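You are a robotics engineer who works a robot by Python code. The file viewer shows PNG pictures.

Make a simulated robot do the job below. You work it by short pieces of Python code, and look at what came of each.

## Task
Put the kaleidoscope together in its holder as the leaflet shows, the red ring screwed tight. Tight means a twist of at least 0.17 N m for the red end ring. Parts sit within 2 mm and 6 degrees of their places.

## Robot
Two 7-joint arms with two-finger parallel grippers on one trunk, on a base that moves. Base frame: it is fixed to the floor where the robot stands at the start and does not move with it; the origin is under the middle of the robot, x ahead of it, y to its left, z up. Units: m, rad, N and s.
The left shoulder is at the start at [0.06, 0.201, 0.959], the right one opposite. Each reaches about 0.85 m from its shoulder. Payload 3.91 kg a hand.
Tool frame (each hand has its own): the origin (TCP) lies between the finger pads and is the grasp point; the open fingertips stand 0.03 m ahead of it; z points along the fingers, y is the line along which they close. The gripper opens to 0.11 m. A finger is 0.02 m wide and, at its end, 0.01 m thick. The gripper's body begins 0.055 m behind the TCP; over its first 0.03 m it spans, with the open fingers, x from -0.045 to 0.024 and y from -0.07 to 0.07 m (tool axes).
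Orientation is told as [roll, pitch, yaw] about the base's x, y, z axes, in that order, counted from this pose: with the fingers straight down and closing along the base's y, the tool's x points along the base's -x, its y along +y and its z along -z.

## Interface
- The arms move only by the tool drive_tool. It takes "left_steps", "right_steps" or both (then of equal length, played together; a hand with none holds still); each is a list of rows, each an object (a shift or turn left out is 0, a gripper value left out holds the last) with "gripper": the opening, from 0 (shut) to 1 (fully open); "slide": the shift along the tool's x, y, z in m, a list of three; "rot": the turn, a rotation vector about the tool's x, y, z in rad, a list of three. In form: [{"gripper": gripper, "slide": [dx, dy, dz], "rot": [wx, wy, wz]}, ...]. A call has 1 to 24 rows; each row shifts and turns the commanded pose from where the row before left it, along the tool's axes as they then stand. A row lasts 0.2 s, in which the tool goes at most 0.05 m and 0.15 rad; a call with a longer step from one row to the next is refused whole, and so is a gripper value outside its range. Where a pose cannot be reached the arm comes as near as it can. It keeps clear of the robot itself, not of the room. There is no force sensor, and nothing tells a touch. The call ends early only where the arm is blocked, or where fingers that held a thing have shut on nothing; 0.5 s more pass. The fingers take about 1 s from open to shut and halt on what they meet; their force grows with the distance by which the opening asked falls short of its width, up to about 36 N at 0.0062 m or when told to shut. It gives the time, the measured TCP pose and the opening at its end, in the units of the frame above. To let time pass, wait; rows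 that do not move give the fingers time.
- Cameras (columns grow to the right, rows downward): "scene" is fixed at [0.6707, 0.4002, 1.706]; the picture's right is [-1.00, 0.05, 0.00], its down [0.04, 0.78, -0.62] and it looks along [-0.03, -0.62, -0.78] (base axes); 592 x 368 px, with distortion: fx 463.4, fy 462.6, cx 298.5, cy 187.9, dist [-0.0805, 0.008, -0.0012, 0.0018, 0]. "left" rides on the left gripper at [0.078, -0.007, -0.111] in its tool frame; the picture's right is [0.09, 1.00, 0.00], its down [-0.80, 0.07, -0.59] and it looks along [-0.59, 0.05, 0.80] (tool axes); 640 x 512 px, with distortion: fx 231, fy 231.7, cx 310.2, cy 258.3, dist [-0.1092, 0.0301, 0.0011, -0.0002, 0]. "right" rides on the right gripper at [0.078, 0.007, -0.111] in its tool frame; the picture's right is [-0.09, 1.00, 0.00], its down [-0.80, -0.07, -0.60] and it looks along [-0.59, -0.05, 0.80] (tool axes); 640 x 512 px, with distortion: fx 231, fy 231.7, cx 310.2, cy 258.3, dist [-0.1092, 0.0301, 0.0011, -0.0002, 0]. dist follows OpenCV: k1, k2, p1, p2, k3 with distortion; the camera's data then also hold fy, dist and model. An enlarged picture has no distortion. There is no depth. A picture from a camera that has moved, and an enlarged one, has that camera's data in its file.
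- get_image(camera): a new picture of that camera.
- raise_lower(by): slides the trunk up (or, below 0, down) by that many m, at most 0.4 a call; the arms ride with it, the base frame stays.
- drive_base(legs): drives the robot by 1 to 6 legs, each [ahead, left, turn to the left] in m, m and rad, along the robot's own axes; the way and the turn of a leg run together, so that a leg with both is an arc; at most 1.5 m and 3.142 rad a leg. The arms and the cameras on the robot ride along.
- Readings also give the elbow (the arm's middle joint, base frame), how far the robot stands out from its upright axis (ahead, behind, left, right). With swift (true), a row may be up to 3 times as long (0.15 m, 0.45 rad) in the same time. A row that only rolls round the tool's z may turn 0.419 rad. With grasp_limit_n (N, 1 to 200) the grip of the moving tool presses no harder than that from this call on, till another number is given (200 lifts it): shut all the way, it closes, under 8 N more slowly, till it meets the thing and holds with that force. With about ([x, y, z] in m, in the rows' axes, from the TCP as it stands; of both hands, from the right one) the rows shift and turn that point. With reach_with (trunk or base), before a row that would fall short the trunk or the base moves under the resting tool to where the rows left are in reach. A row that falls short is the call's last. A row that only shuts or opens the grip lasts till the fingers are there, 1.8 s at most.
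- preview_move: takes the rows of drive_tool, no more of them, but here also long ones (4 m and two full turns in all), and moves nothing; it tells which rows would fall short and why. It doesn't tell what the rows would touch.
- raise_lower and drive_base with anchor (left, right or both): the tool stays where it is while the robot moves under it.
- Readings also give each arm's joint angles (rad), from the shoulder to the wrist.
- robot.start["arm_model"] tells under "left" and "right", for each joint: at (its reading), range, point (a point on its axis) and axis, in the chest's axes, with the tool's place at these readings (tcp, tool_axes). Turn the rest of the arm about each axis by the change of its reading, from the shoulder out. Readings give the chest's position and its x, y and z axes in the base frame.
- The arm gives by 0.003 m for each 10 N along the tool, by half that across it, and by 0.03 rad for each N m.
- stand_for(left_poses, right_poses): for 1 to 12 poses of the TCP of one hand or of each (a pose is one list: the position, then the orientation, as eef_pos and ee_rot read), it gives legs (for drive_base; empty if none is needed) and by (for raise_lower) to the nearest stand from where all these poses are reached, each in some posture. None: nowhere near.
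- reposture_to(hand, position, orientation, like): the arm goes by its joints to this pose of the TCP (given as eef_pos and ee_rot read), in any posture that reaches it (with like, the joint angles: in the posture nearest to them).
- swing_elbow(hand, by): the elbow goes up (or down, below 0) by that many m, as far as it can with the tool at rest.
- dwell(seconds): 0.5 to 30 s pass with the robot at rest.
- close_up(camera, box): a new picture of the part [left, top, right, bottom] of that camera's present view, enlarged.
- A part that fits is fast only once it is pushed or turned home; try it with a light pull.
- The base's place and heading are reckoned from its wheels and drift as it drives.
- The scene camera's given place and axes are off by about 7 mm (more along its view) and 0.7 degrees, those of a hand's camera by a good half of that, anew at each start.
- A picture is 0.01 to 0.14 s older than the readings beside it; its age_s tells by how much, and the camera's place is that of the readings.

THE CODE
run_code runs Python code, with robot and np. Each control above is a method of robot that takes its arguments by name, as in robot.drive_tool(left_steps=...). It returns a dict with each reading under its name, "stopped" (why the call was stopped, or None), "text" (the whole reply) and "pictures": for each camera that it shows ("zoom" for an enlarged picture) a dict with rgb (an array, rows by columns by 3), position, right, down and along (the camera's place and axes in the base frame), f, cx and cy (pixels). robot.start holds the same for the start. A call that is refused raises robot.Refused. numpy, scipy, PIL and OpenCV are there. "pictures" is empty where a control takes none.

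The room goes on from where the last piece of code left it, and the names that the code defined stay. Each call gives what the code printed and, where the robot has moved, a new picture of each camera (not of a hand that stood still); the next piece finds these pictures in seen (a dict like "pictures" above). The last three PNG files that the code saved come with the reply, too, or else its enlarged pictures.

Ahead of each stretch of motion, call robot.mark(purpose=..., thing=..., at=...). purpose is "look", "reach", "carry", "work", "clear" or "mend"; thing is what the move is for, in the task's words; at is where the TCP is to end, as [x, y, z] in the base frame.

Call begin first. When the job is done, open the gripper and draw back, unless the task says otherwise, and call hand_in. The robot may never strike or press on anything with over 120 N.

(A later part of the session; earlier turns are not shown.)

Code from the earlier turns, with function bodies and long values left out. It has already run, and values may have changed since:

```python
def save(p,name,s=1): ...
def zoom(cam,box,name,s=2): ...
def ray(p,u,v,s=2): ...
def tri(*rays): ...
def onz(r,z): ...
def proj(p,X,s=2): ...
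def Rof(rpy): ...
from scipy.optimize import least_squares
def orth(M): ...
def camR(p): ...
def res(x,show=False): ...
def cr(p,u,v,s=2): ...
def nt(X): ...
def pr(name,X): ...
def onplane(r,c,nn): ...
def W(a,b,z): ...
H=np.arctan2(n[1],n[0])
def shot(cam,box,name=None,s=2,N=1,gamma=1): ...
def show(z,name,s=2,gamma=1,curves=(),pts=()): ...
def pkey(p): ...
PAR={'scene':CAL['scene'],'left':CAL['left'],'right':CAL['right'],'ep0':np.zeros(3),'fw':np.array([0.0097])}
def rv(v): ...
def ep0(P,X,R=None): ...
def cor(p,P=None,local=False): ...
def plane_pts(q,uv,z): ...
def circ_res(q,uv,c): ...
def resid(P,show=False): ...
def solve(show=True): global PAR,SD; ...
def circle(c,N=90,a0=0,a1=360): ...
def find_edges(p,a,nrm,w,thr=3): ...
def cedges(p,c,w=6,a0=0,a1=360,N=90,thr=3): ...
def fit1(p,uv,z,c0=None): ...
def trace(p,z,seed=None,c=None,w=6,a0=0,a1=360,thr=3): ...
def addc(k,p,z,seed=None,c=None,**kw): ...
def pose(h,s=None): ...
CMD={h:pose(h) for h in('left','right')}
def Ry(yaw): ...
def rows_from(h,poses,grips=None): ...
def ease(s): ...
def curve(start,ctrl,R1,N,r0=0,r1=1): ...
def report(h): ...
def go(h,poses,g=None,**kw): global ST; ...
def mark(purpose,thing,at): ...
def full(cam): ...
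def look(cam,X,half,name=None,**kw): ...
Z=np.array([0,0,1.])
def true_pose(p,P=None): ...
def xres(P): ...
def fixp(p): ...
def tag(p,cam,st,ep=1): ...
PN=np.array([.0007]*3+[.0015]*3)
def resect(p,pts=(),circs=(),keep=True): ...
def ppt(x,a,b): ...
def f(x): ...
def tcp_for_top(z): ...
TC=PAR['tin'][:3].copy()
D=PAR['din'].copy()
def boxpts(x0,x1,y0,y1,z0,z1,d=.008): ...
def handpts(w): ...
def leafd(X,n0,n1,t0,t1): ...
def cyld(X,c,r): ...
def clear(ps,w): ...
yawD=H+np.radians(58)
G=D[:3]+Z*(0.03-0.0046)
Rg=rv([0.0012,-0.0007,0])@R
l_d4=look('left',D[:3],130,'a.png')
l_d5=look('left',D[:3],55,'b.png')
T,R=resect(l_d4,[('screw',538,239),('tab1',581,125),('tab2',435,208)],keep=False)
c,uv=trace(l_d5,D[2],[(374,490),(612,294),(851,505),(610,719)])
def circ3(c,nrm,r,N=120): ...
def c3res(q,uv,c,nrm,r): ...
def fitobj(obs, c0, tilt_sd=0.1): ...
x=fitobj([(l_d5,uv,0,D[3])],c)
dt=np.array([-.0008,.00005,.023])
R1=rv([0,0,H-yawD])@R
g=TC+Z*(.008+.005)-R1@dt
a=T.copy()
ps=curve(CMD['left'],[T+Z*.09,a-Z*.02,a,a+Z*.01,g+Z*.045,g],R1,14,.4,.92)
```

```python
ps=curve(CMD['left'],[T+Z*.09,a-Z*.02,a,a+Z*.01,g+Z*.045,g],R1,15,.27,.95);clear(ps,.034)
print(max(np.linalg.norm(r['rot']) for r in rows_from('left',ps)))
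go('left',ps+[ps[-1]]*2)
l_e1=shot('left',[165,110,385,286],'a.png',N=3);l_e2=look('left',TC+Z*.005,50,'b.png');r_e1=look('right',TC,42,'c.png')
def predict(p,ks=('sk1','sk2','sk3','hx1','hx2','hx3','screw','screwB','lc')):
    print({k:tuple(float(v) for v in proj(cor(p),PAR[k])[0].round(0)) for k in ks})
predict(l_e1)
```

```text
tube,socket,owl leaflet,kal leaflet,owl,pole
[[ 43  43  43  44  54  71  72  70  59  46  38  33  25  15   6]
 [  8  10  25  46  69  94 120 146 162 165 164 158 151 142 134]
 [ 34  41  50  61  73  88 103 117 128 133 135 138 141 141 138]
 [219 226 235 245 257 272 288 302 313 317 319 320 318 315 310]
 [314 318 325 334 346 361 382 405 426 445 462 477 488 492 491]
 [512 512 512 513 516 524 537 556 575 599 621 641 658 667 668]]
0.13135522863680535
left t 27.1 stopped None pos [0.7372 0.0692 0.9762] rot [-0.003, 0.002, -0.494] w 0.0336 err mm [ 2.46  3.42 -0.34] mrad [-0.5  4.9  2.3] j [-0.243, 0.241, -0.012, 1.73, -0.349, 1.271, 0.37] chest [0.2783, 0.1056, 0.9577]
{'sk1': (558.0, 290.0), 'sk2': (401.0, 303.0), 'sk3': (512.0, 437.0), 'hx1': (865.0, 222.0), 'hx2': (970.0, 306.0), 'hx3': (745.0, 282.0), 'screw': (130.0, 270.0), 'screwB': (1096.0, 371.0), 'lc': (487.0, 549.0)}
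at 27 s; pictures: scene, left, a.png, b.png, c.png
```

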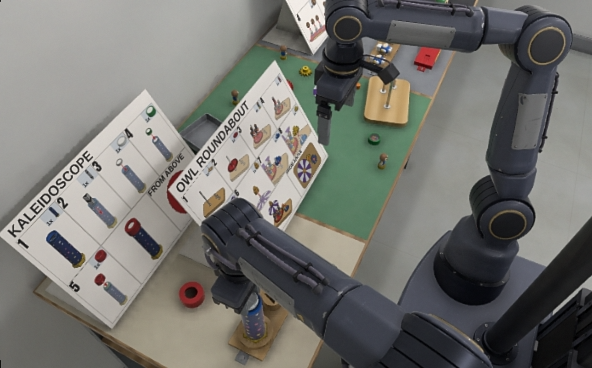

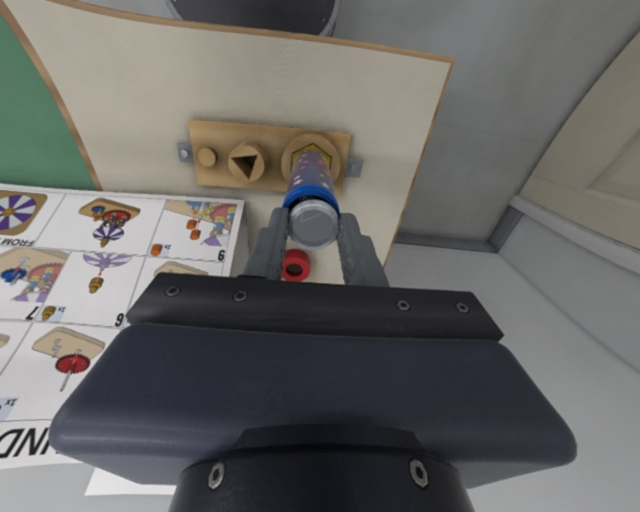

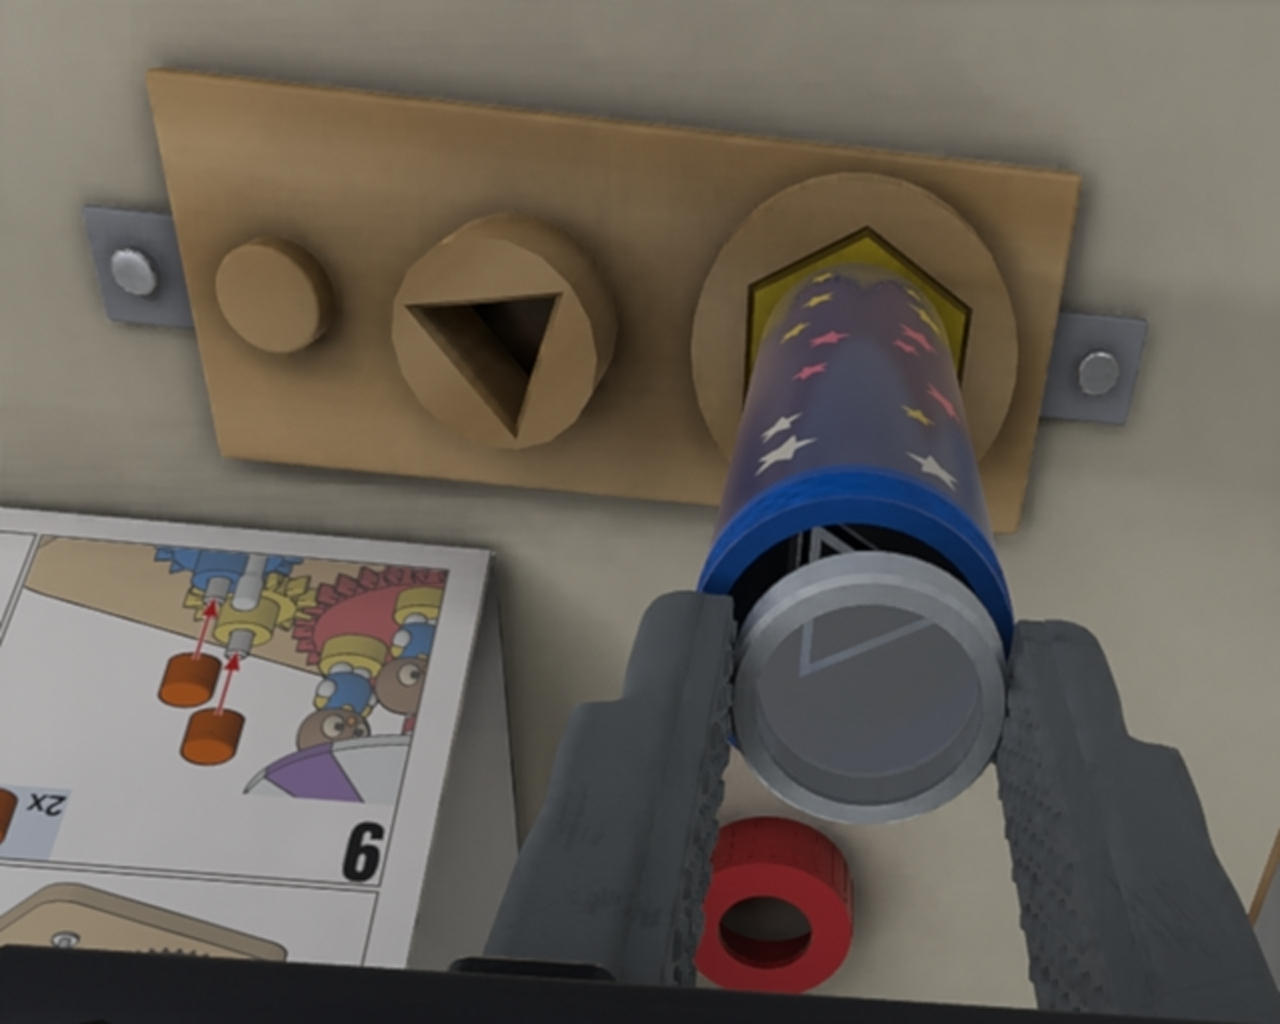

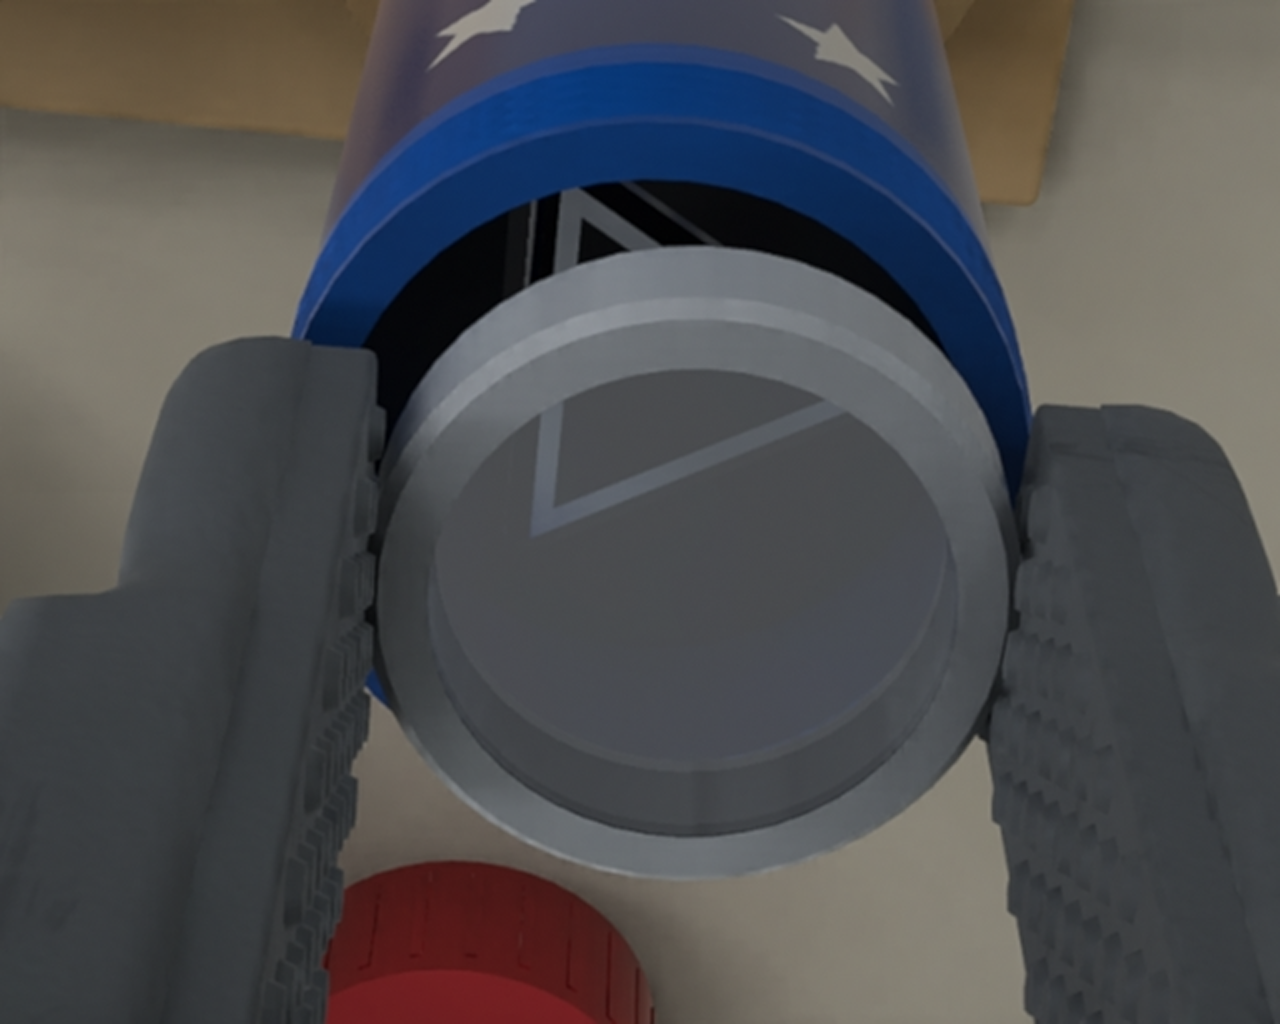

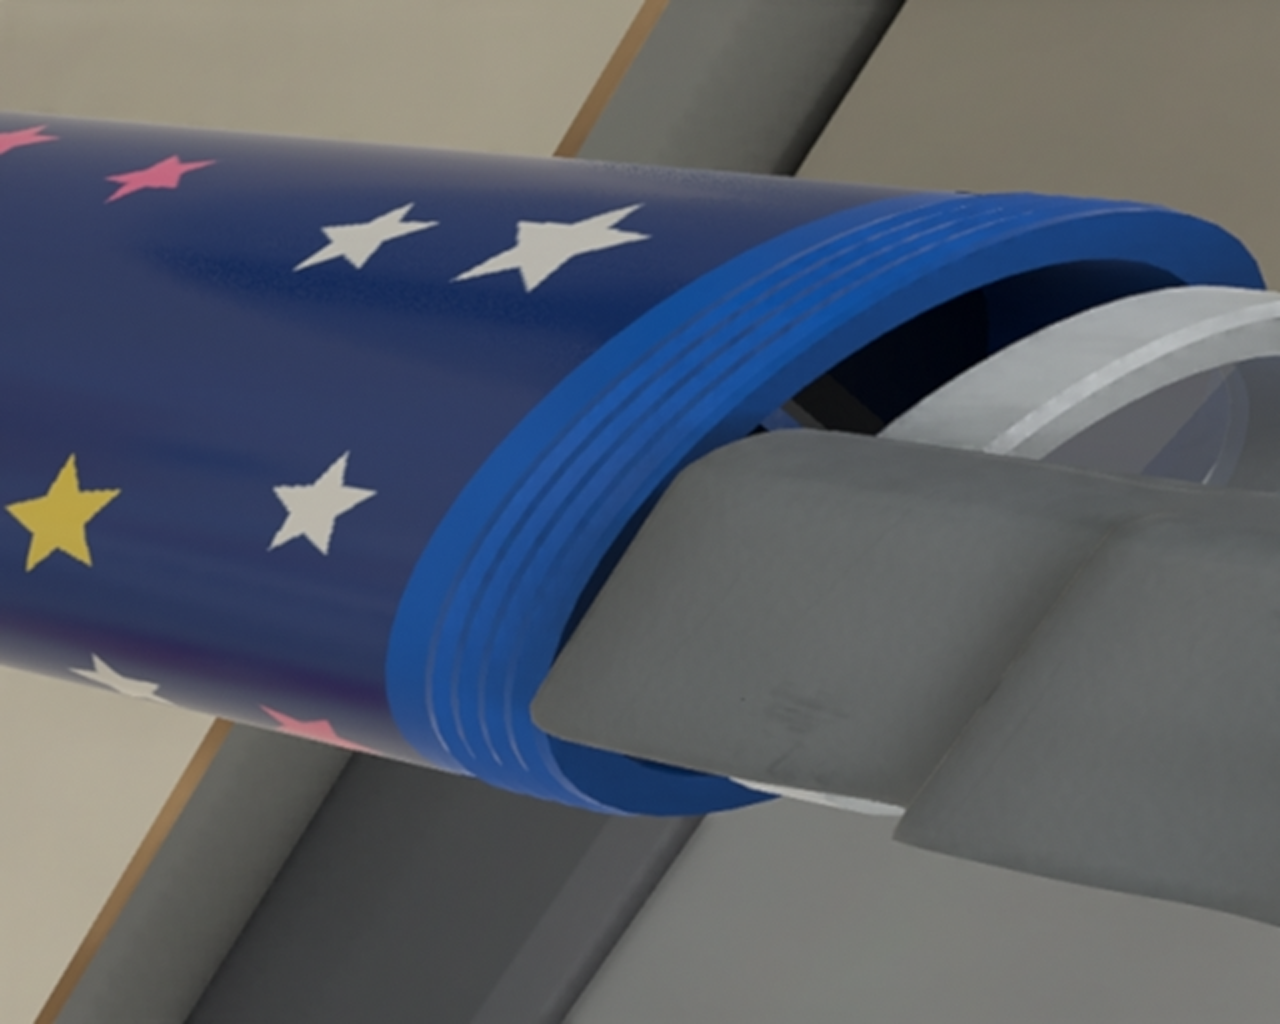

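```python
def robust(p,c,**kw):
    uv=cedges(p,c,**kw);e=circ_res(cor(p),uv,c);m=np.median(e);return uv[abs(e-m)<max(2,3*np.median(abs(e-m)))]
T,R=resect(l_e1,[('sk1',562,292),('sk2',404,305),('sk3',516,439),('hx1',868,225),('hx2',973,309),('hx3',748,285),('screw',133,272),('screwB',1098,374),('lc',491,551)],keep=False)
print(T,CMD['left'][0])
c,uvt=trace(l_e2,TC[2],c=PAR['tin'],a0=105,a1=212,w=12)
x=fitobj([(l_e2,uvt,0,PAR['tin'][3])],TC,.002)
T,R=resect(l_e1,[('sk1',562,292),('sk2',404,305),('sk3',516,439),('hx1',868,225),('hx2',973,309),('hx3',748,285),('screw',133,272),('screwB',1098,374),('lc',491,551)],[('tin',dict(a0=105,a1=212))],keep=False)
resect(r_e1,[],[('tin',dict(a0=110,a1=195,w=12))],keep=False)
c,uvd=trace(l_e2,T[2]-.023,[(430,600),(690,369),(957,600),(690,835)],thr=2)
x=fitobj([(l_e2,uvd,0,D[3])],c,.01);print(R.T@(x[:3]-T)*1000,(x[:3]-TC)*1000)
c2,uvr=trace(r_e1,x[2],c=np.r_[x[:3],D[3]],a0=140,a1=195,w=12)
x=fitobj([(l_e2,uvd,0,D[3]),(r_e1,uvr,0,D[3])],c,.01);print(R.T@(x[:3]-T)*1000,(x[:3]-TC)*1000)
show(r_e1,'a.png',curves=[circle(PAR['tin'],60),circle(np.r_[x[:3],D[3]],60),circle(np.r_[x[:3]-Z*.007,.0173],60)])
```

```text
resect [-0.63 -0.37 -0.11 -0.23  0.49  0.15] cost 4.0 [-0.2  0.2  0.4  0.4 -0.2 -0.1  0.2  0.  -0.3 -0.5 -0.  -0.1  0.5  0.1
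  0.4 -0.1 -1.2 -0.2]
[0.7367 0.0674 0.9763] [0.7347 0.0658 0.9765]
left [735.79  65.36 940.54  17.86] 88 0.31
obj [735.77  65.36 940.55   0.03  -0.02] sd [0.26 0.12 0.78 2.   2.  ] cost 1.1
left [735.72  65.35 940.54  17.81] 87 0.39
resect [-0.89 -0.27 -0.21 -0.81 -0.82  0.35] cost 6.5 [-0.2  0.4  0.3  0.6 -0.2  0.1  0.3  0.2 -0.2 -0.3  0.   0.1  0.3  0.
  0.5 -0.  -1.2 -0.2]
right [736.2   64.17 940.54  18.48] 69 1.84
resect [-0.12  0.57  0.26  0.18  0.1   0.63] cost 7.7 []
left [737.11  67.1  953.22  13.84] 78 0.72
obj [737.33  67.02 952.79  -4.72   2.99] sd [0.11 0.05 0.23 4.54 4.7 ] cost 2.1
[-1.015   0.1001 23.4277] [ 1.8272  1.5974 12.2532]
right [736.95  66.81 952.79  13.58] 75 0.18
obj [737.44  66.98 952.6   -4.87   0.14] sd [0.04 0.02 0.07 4.48 2.14] cost 3.9
[-1.1241  0.1143 23.6251] [ 1.9293  1.5576 12.0556]
at 27 s; pictures: a.png
```

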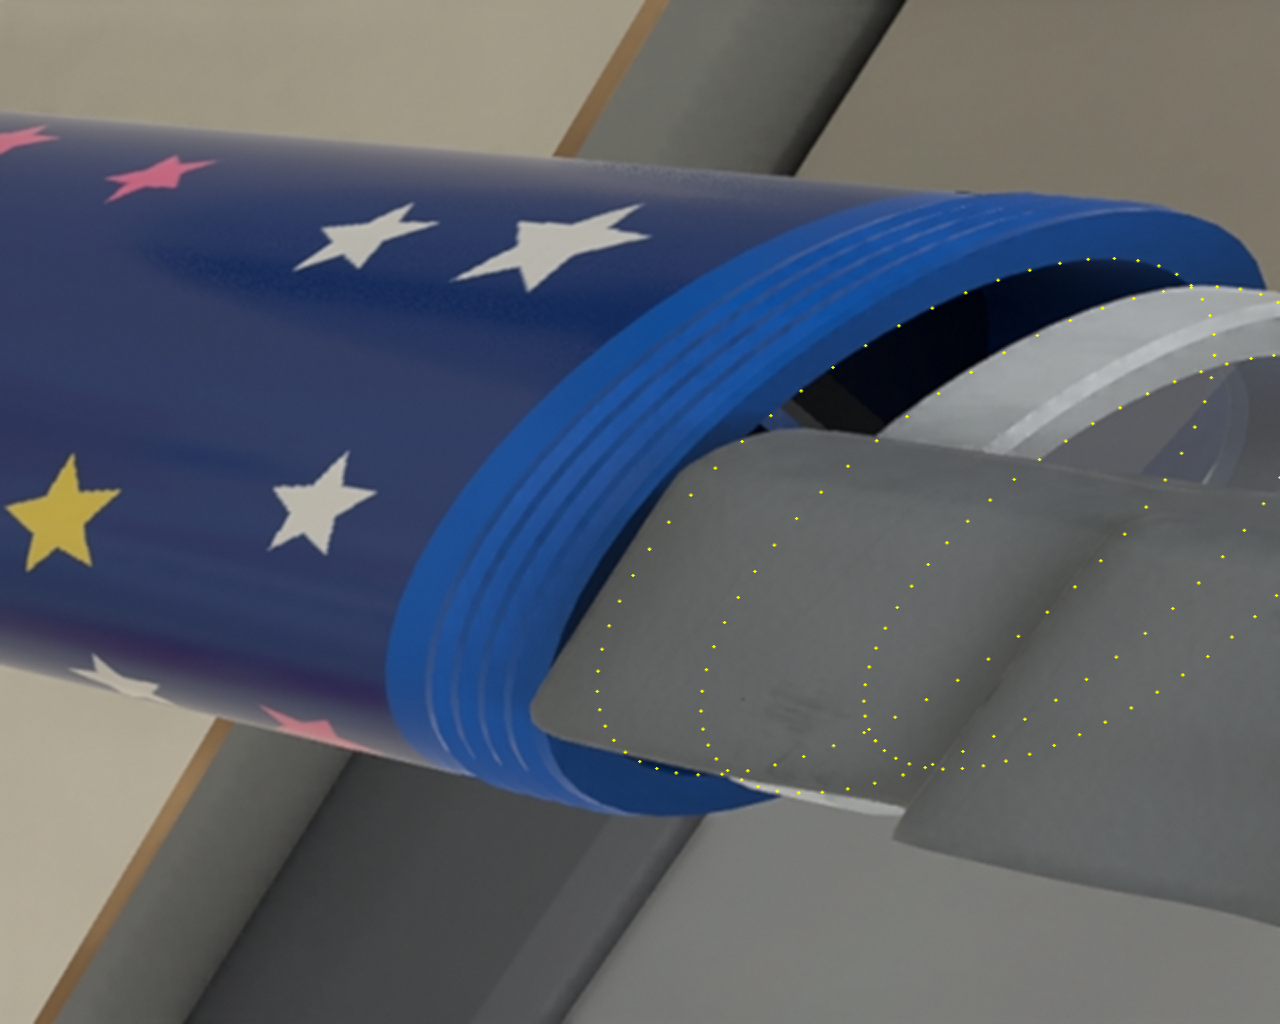

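```python
dt=R.T@(x[:3]-T);dn=R.T@(rv([x[3],x[4],0])@Z)
def nudge(h,d,N=2,hold=1,**kw):
    T0,R0=CMD[h];d=np.array(d,float)
    ps=[(T0+np.r_[d[:2]*min(1,1.6*(i+1)/N),d[2]*(i+1)/N],R0) for i in range(N)];return go(h,ps+[ps[-1]]*hold,**kw)
def handfit(pl,pr,own,other,dt,dn,guess=None):
    # own: [(world circle,a0,a1)] in the hand's camera; other: [(depth,radius,a0,a1)] of the held part in the other camera
    k=pkey(pl);PAR.setdefault(k,np.zeros(6));qr=cor(pr)
    for w in(20,8,4):
        T,R=true_pose(pl);c=T+R@dt
        A=[(cc,cedges(pl,cc,w,a0,a1)) for cc,a0,a1 in own];B=[(d,r,cedges(pr,np.r_[c-Z*d,r],min(w,14),a0,a1)) for d,r,a0,a1 in other]
        def f(e):
            P=dict(PAR);P[k]=e;q=cor(pl,P);T,R=true_pose(pl,P);nr=R@dn;c=T+R@dt
            rb=lambda e:np.sign(e)*np.sqrt(np.log1p(e*e))*4/np.sqrt(len(e))
            return np.concatenate([e/PN]+[rb(circ_res(q,uv,cc)) for cc,uv in A if len(uv)]+[rb(c3res(qr,uv,c-nr*d,nr,r)) for d,r,uv in B if len(uv)])
        s=least_squares(f,PAR[k],x_scale=1e-3);PAR[k]=s.x
    T,R=true_pose(pl);c=T+R@dt;print('e',(s.x*1000).round(2),'cost',round(2*s.cost,1),'part-TC',((c-TC)*1000).round(2));return T,R,c
nudge('left',[-.00175,-.0016,-.0022])
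def disc_meas():
    global l_e2,r_e1
    l_e2=look('left',TC+Z*.005,50);r_e1=look('right',TC,42)
    resect(r_e1,[],[('tin',dict(a0=128,a1=195,w=8))],keep=False)
    T,R,c=handfit(l_e2,r_e1,[(PAR['tin'],115,200)],[(0,D[3],140,195),(.007,.0173,140,190)],dt,dn)
    cv=[circle(PAR['tin'],60),circle(np.r_[c,D[3]],60),circle(np.r_[c-Z*.007,.0173],60)]
    show(l_e2,'a.png',curves=cv);show(r_e1,'b.png',curves=cv);return T,R,c
T,R,c=disc_meas()
```

```text
left t 28.1 stopped None pos [0.7347 0.0676 0.9739] rot [-0.003, 0.002, -0.494] w 0.0336 err mm [ 1.71  3.42 -0.44] mrad [-0.5  4.9  2.3] j [-0.246, 0.241, -0.01, 1.74, -0.351, 1.262, 0.379] chest [0.2783, 0.1057, 0.9576]
right [736.09  65.24 940.54  18.47] 70 1.07
resect [-0.16  0.48  0.25  0.39  0.01  0.61] cost 4.5 []
e [ 0.09 -0.76  0.29  0.1   0.36  0.02] cost 33.6 part-TC [-0.43  0.59  9.92]
at 28 s; pictures: scene, a.png, b.png
```

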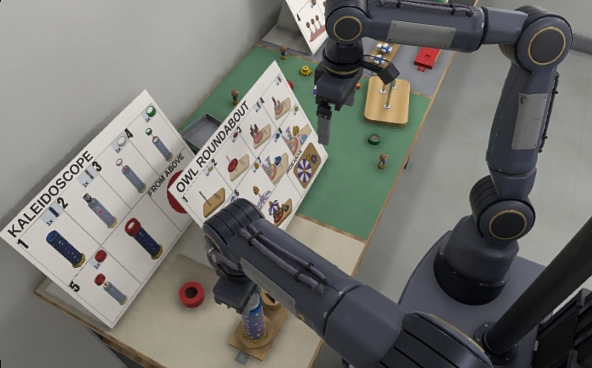

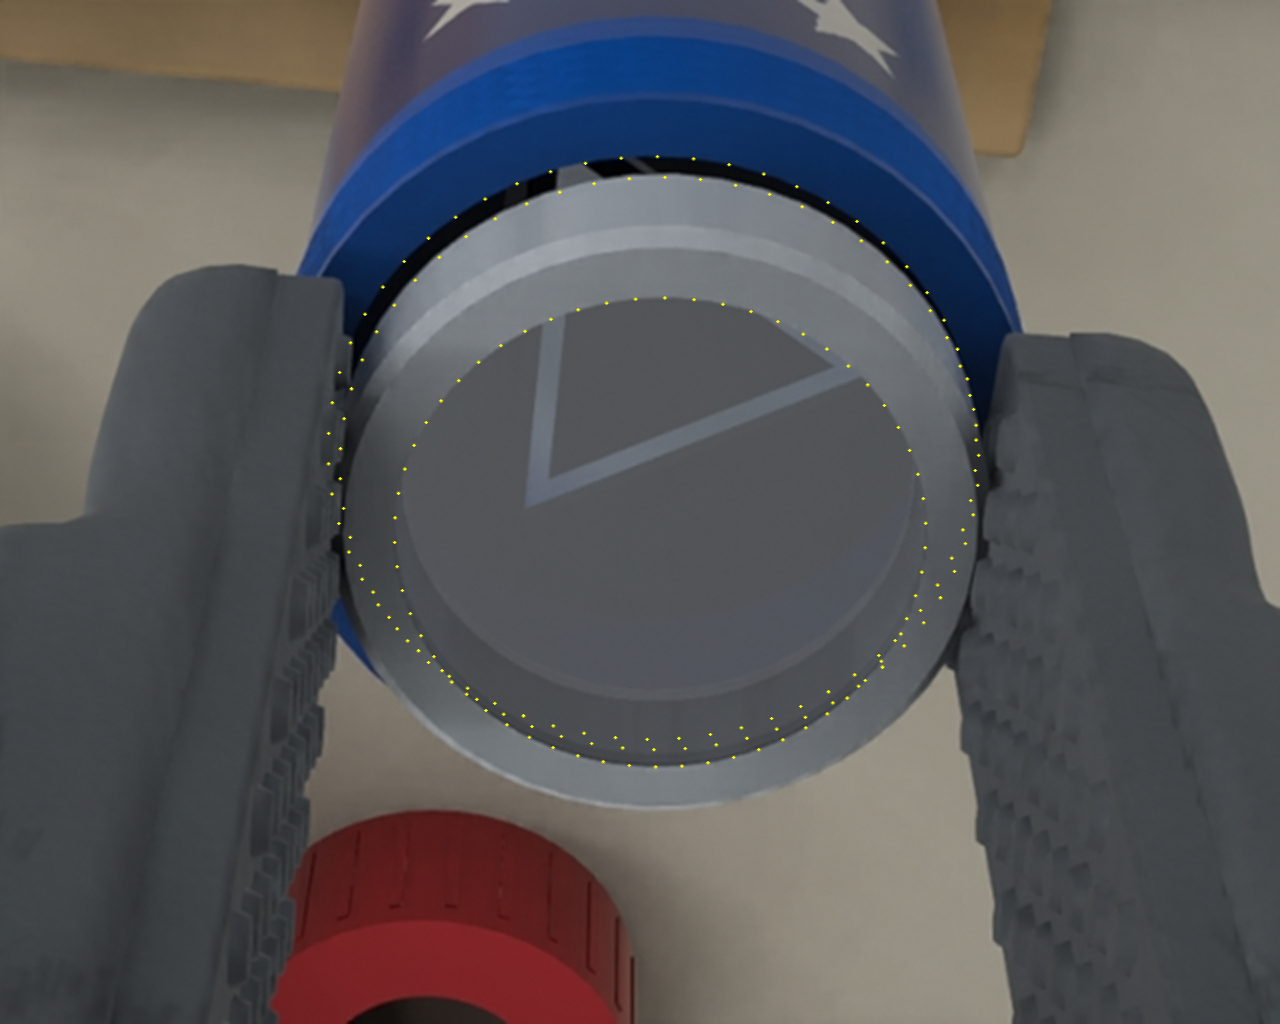

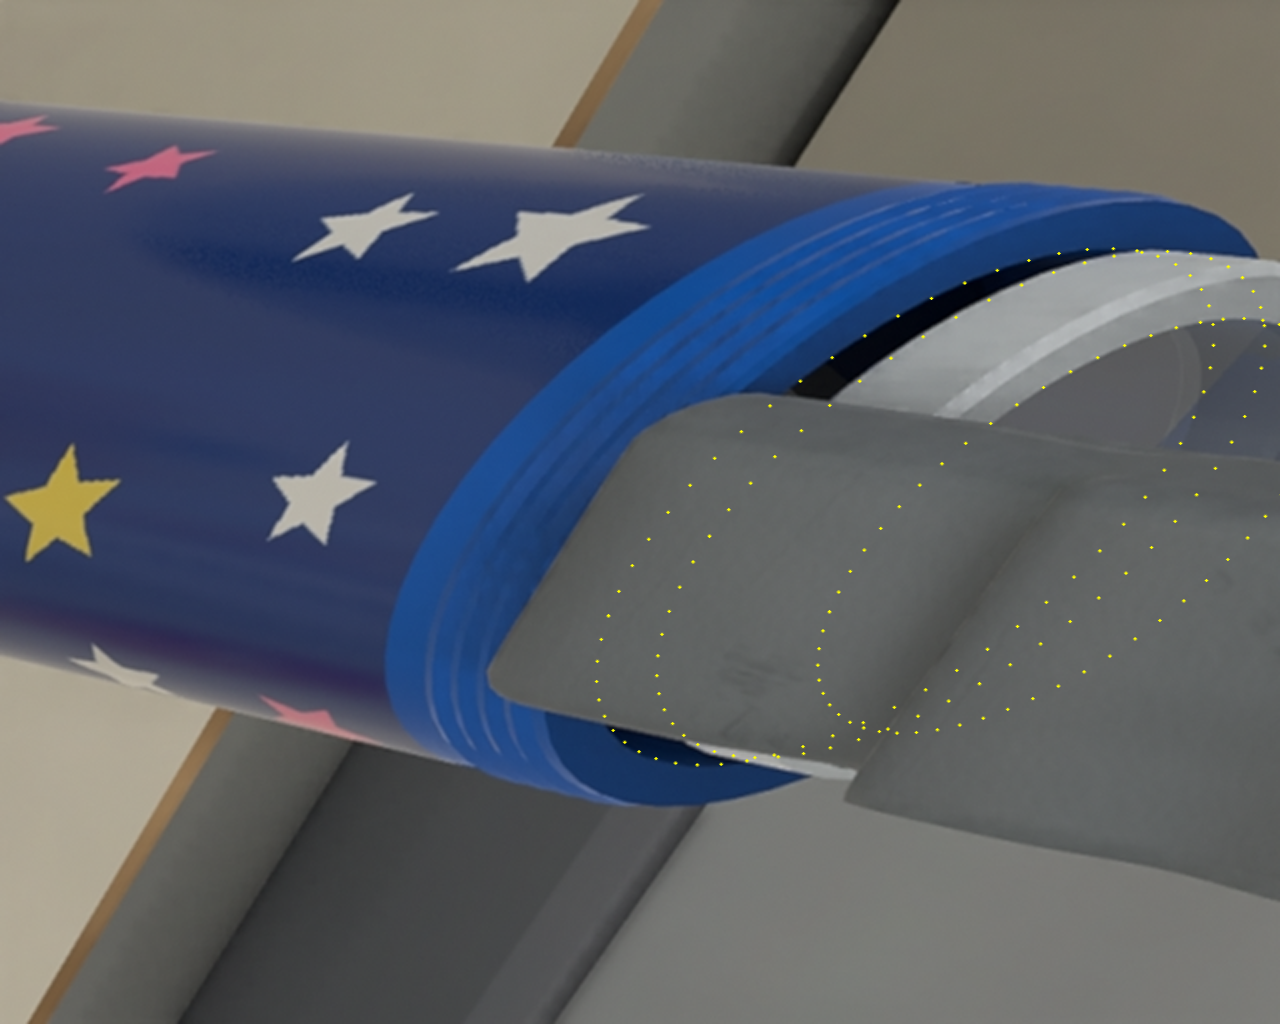

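```python
nudge('left',[.0004,-.0006,-.0032])
T,R,c=disc_meas()
```

```text
left t 28.8 stopped None pos [0.7364 0.0667 0.9729] rot [-0.003, 0.0, -0.494] w 0.0336 err mm [3.01 3.12 1.76] mrad [-1.5  3.1  2.3] j [-0.244, 0.246, -0.012, 1.74, -0.353, 1.257, 0.379] chest [0.2781, 0.1056, 0.9578]
right [735.48  64.59 940.54  17.85] 90 0.19
resect [-0.14  0.32  0.2   0.48 -0.03  0.46] cost 1.1 []
e [-0.62 -0.19 -0.19  0.19  0.26 -0.03] cost 33.3 part-TC [ 0.36 -0.48  8.45]
at 29 s; pictures: scene, a.png, b.png
```

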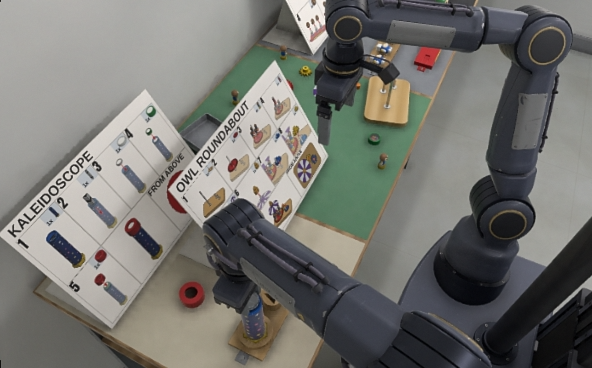

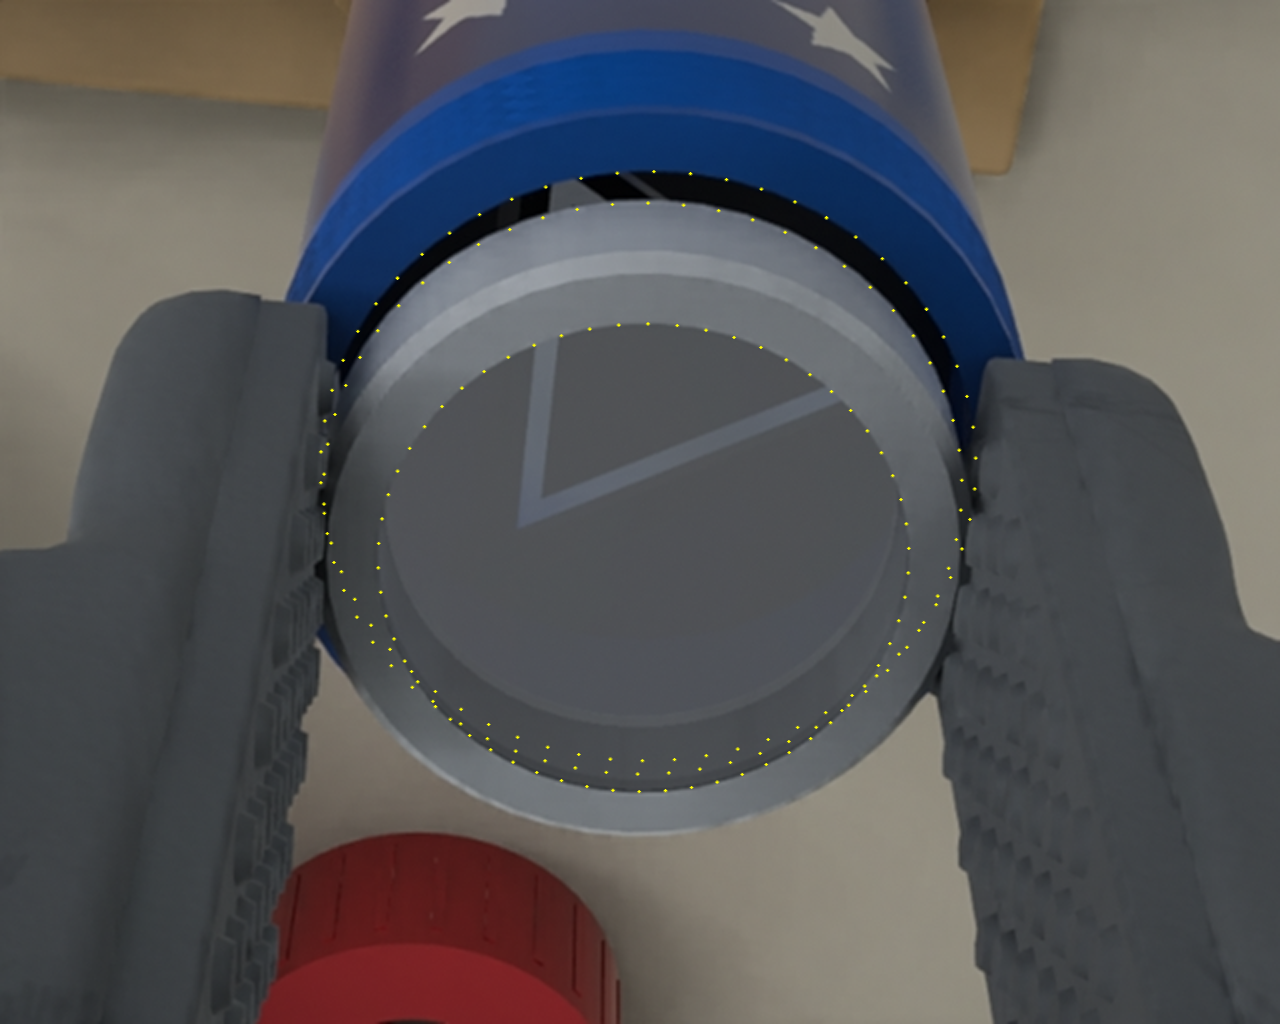

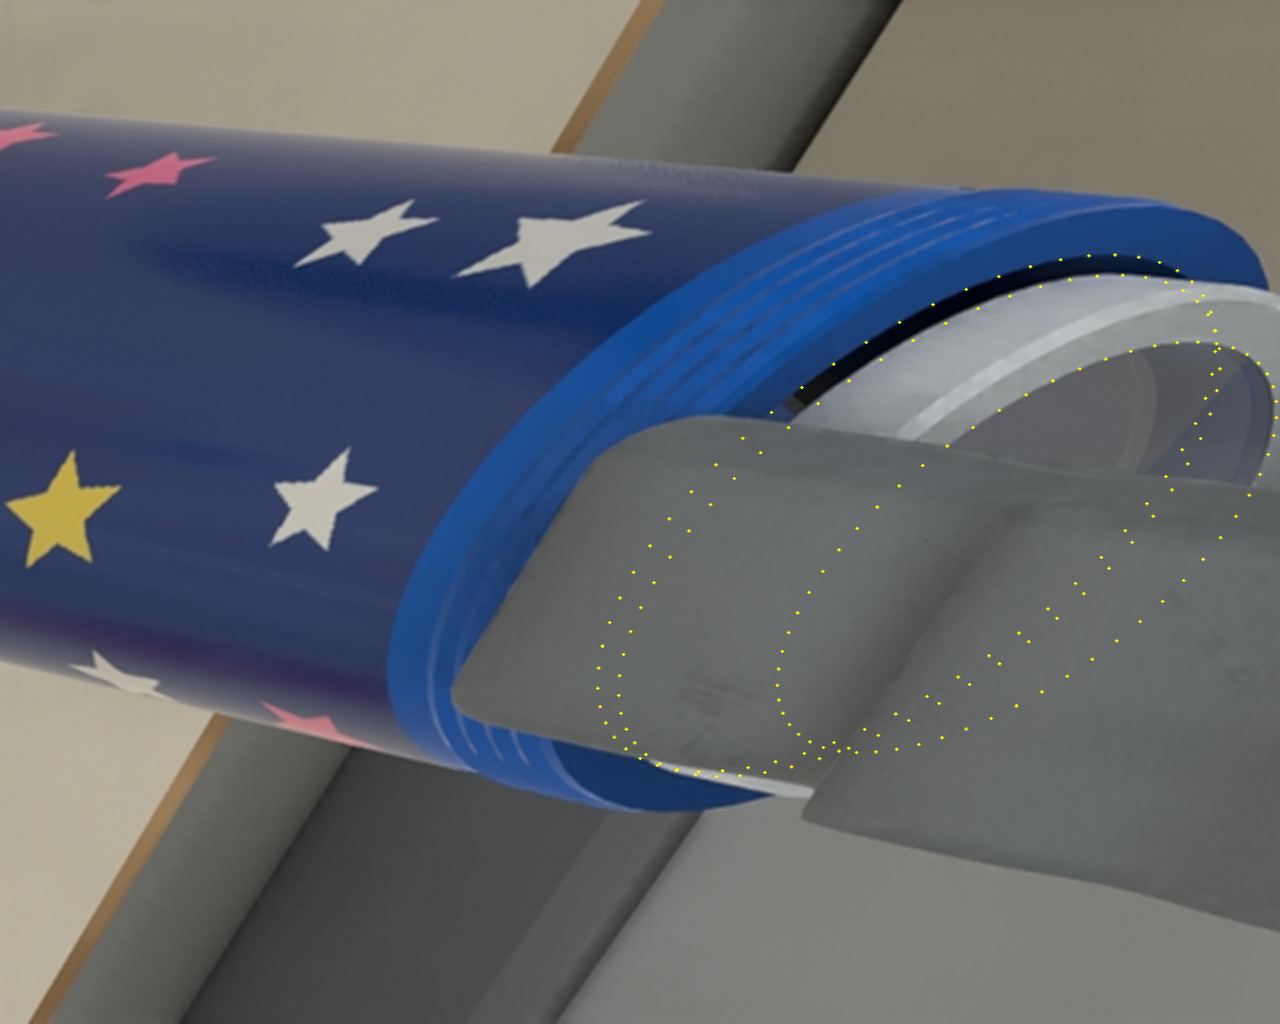

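```python
nudge('left',[-.0003,.0003,-.0016],N=1,hold=1)
T,R,c=disc_meas()
```

```text
left t 29.4 stopped None pos [0.7365 0.0664 0.9728] rot [-0.002, 0.0, -0.494] w 0.0336 err mm [3.41 2.52 3.26] mrad [-0.6  2.7  2.3] j [-0.246, 0.248, -0.012, 1.738, -0.354, 1.257, 0.38] chest [0.278, 0.1065, 0.9583]
right [736.28  64.25 940.54  18.5 ] 79 0.38
resect [-0.17  0.51  0.22  0.25  0.05  0.65] cost 5.7 []
e [-0.54 -0.56 -0.37  0.24  0.72 -0.01] cost 31.7 part-TC [ 0.4  -0.51  8.31]
at 29 s; pictures: scene, a.png, b.png
```

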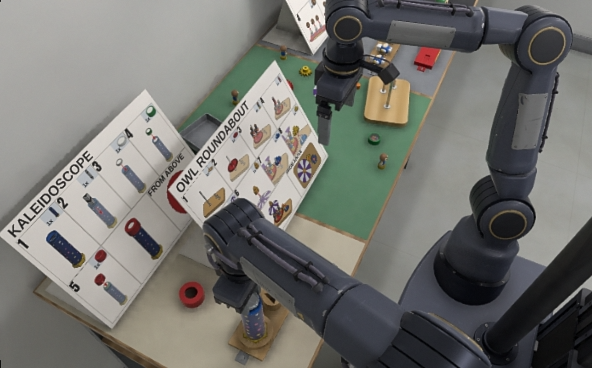

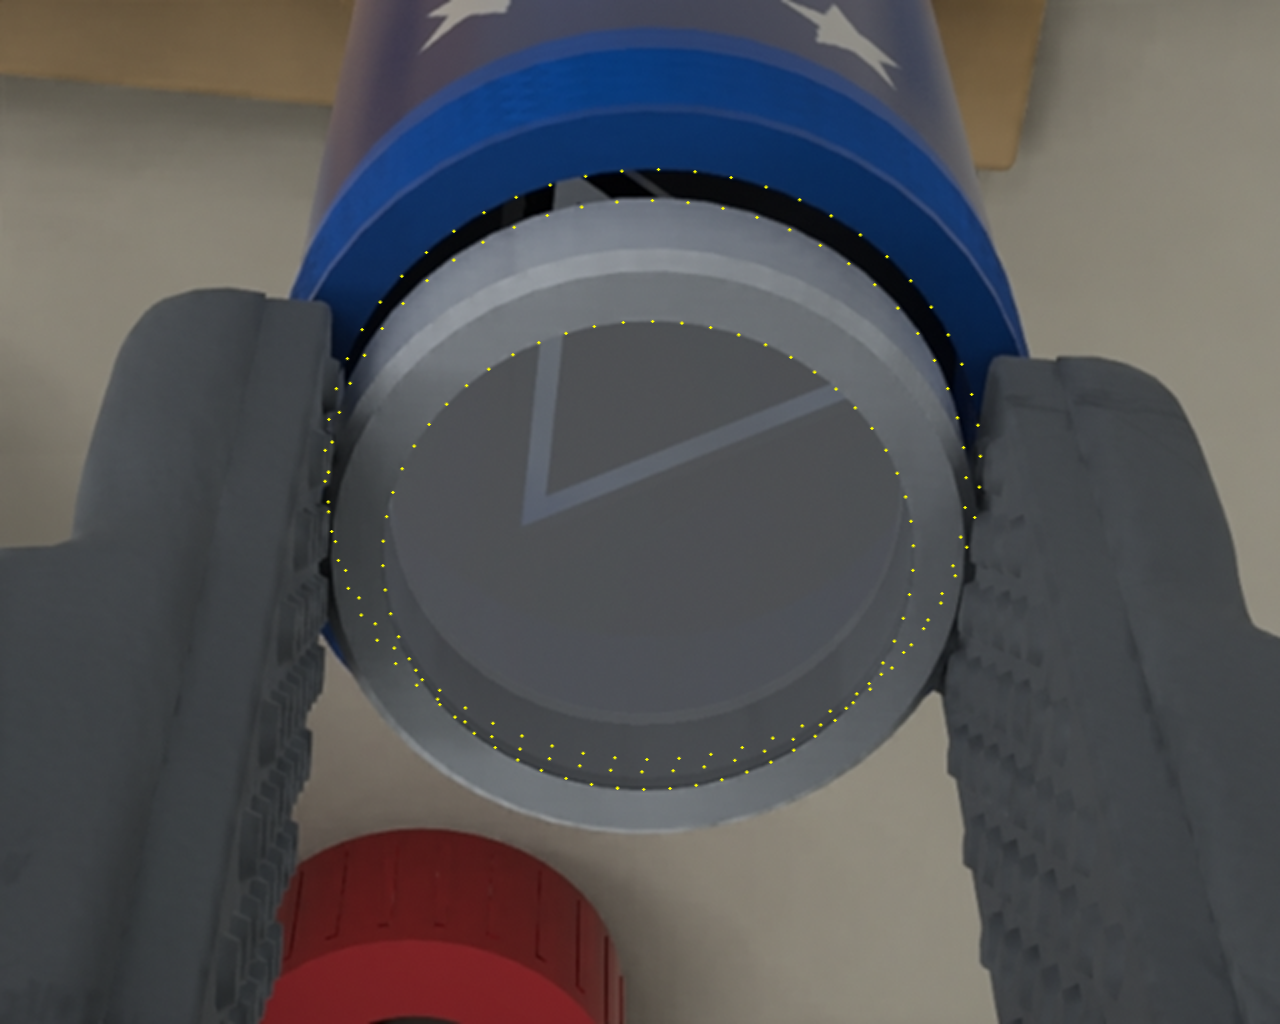

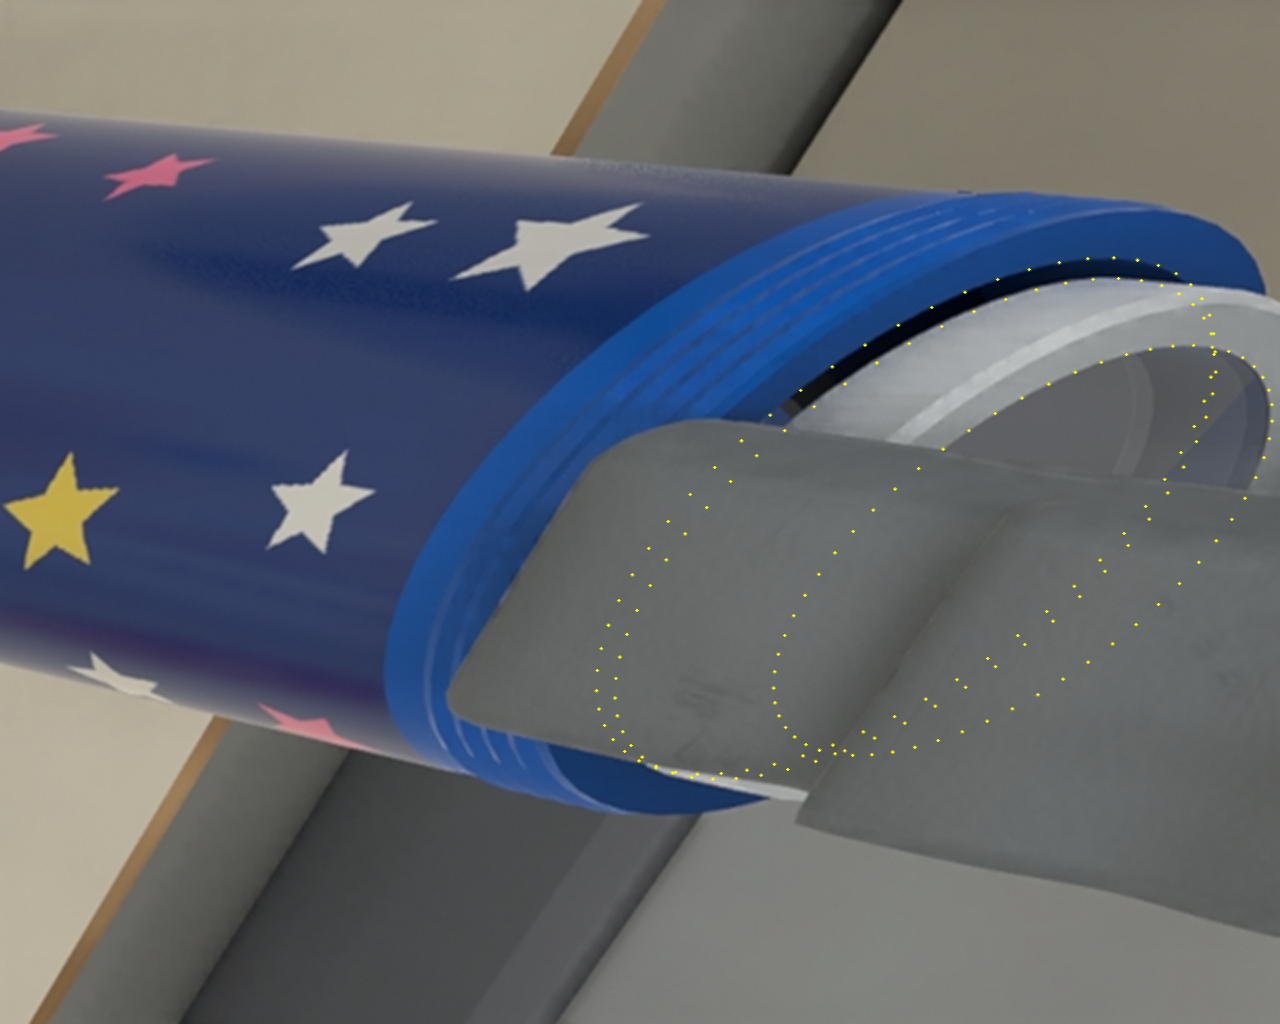

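```python
nudge('left',[0,0,.003],N=1,hold=1)
T,R,c=disc_meas()
```

```text
left t 29.9 stopped None pos [0.7352 0.065  0.9721] rot [-0.002, 0.002, -0.494] w 0.0336 err mm [ 2.11  1.12 -0.44] mrad [0.4 4.4 2.3] j [-0.246, 0.248, -0.012, 1.737, -0.353, 1.26, 0.38] chest [0.2783, 0.1065, 0.958]
right [736.96  64.09 940.54  18.96] 60 0.34
resect [-0.32  0.56  0.21  0.46  0.08  0.91] cost 5.2 []
e [-0.5   0.47  0.39  0.37  0.96  0.  ] cost 33.5 part-TC [ 0.43 -0.5   8.35]
at 30 s; pictures: scene, a.png, b.png
```

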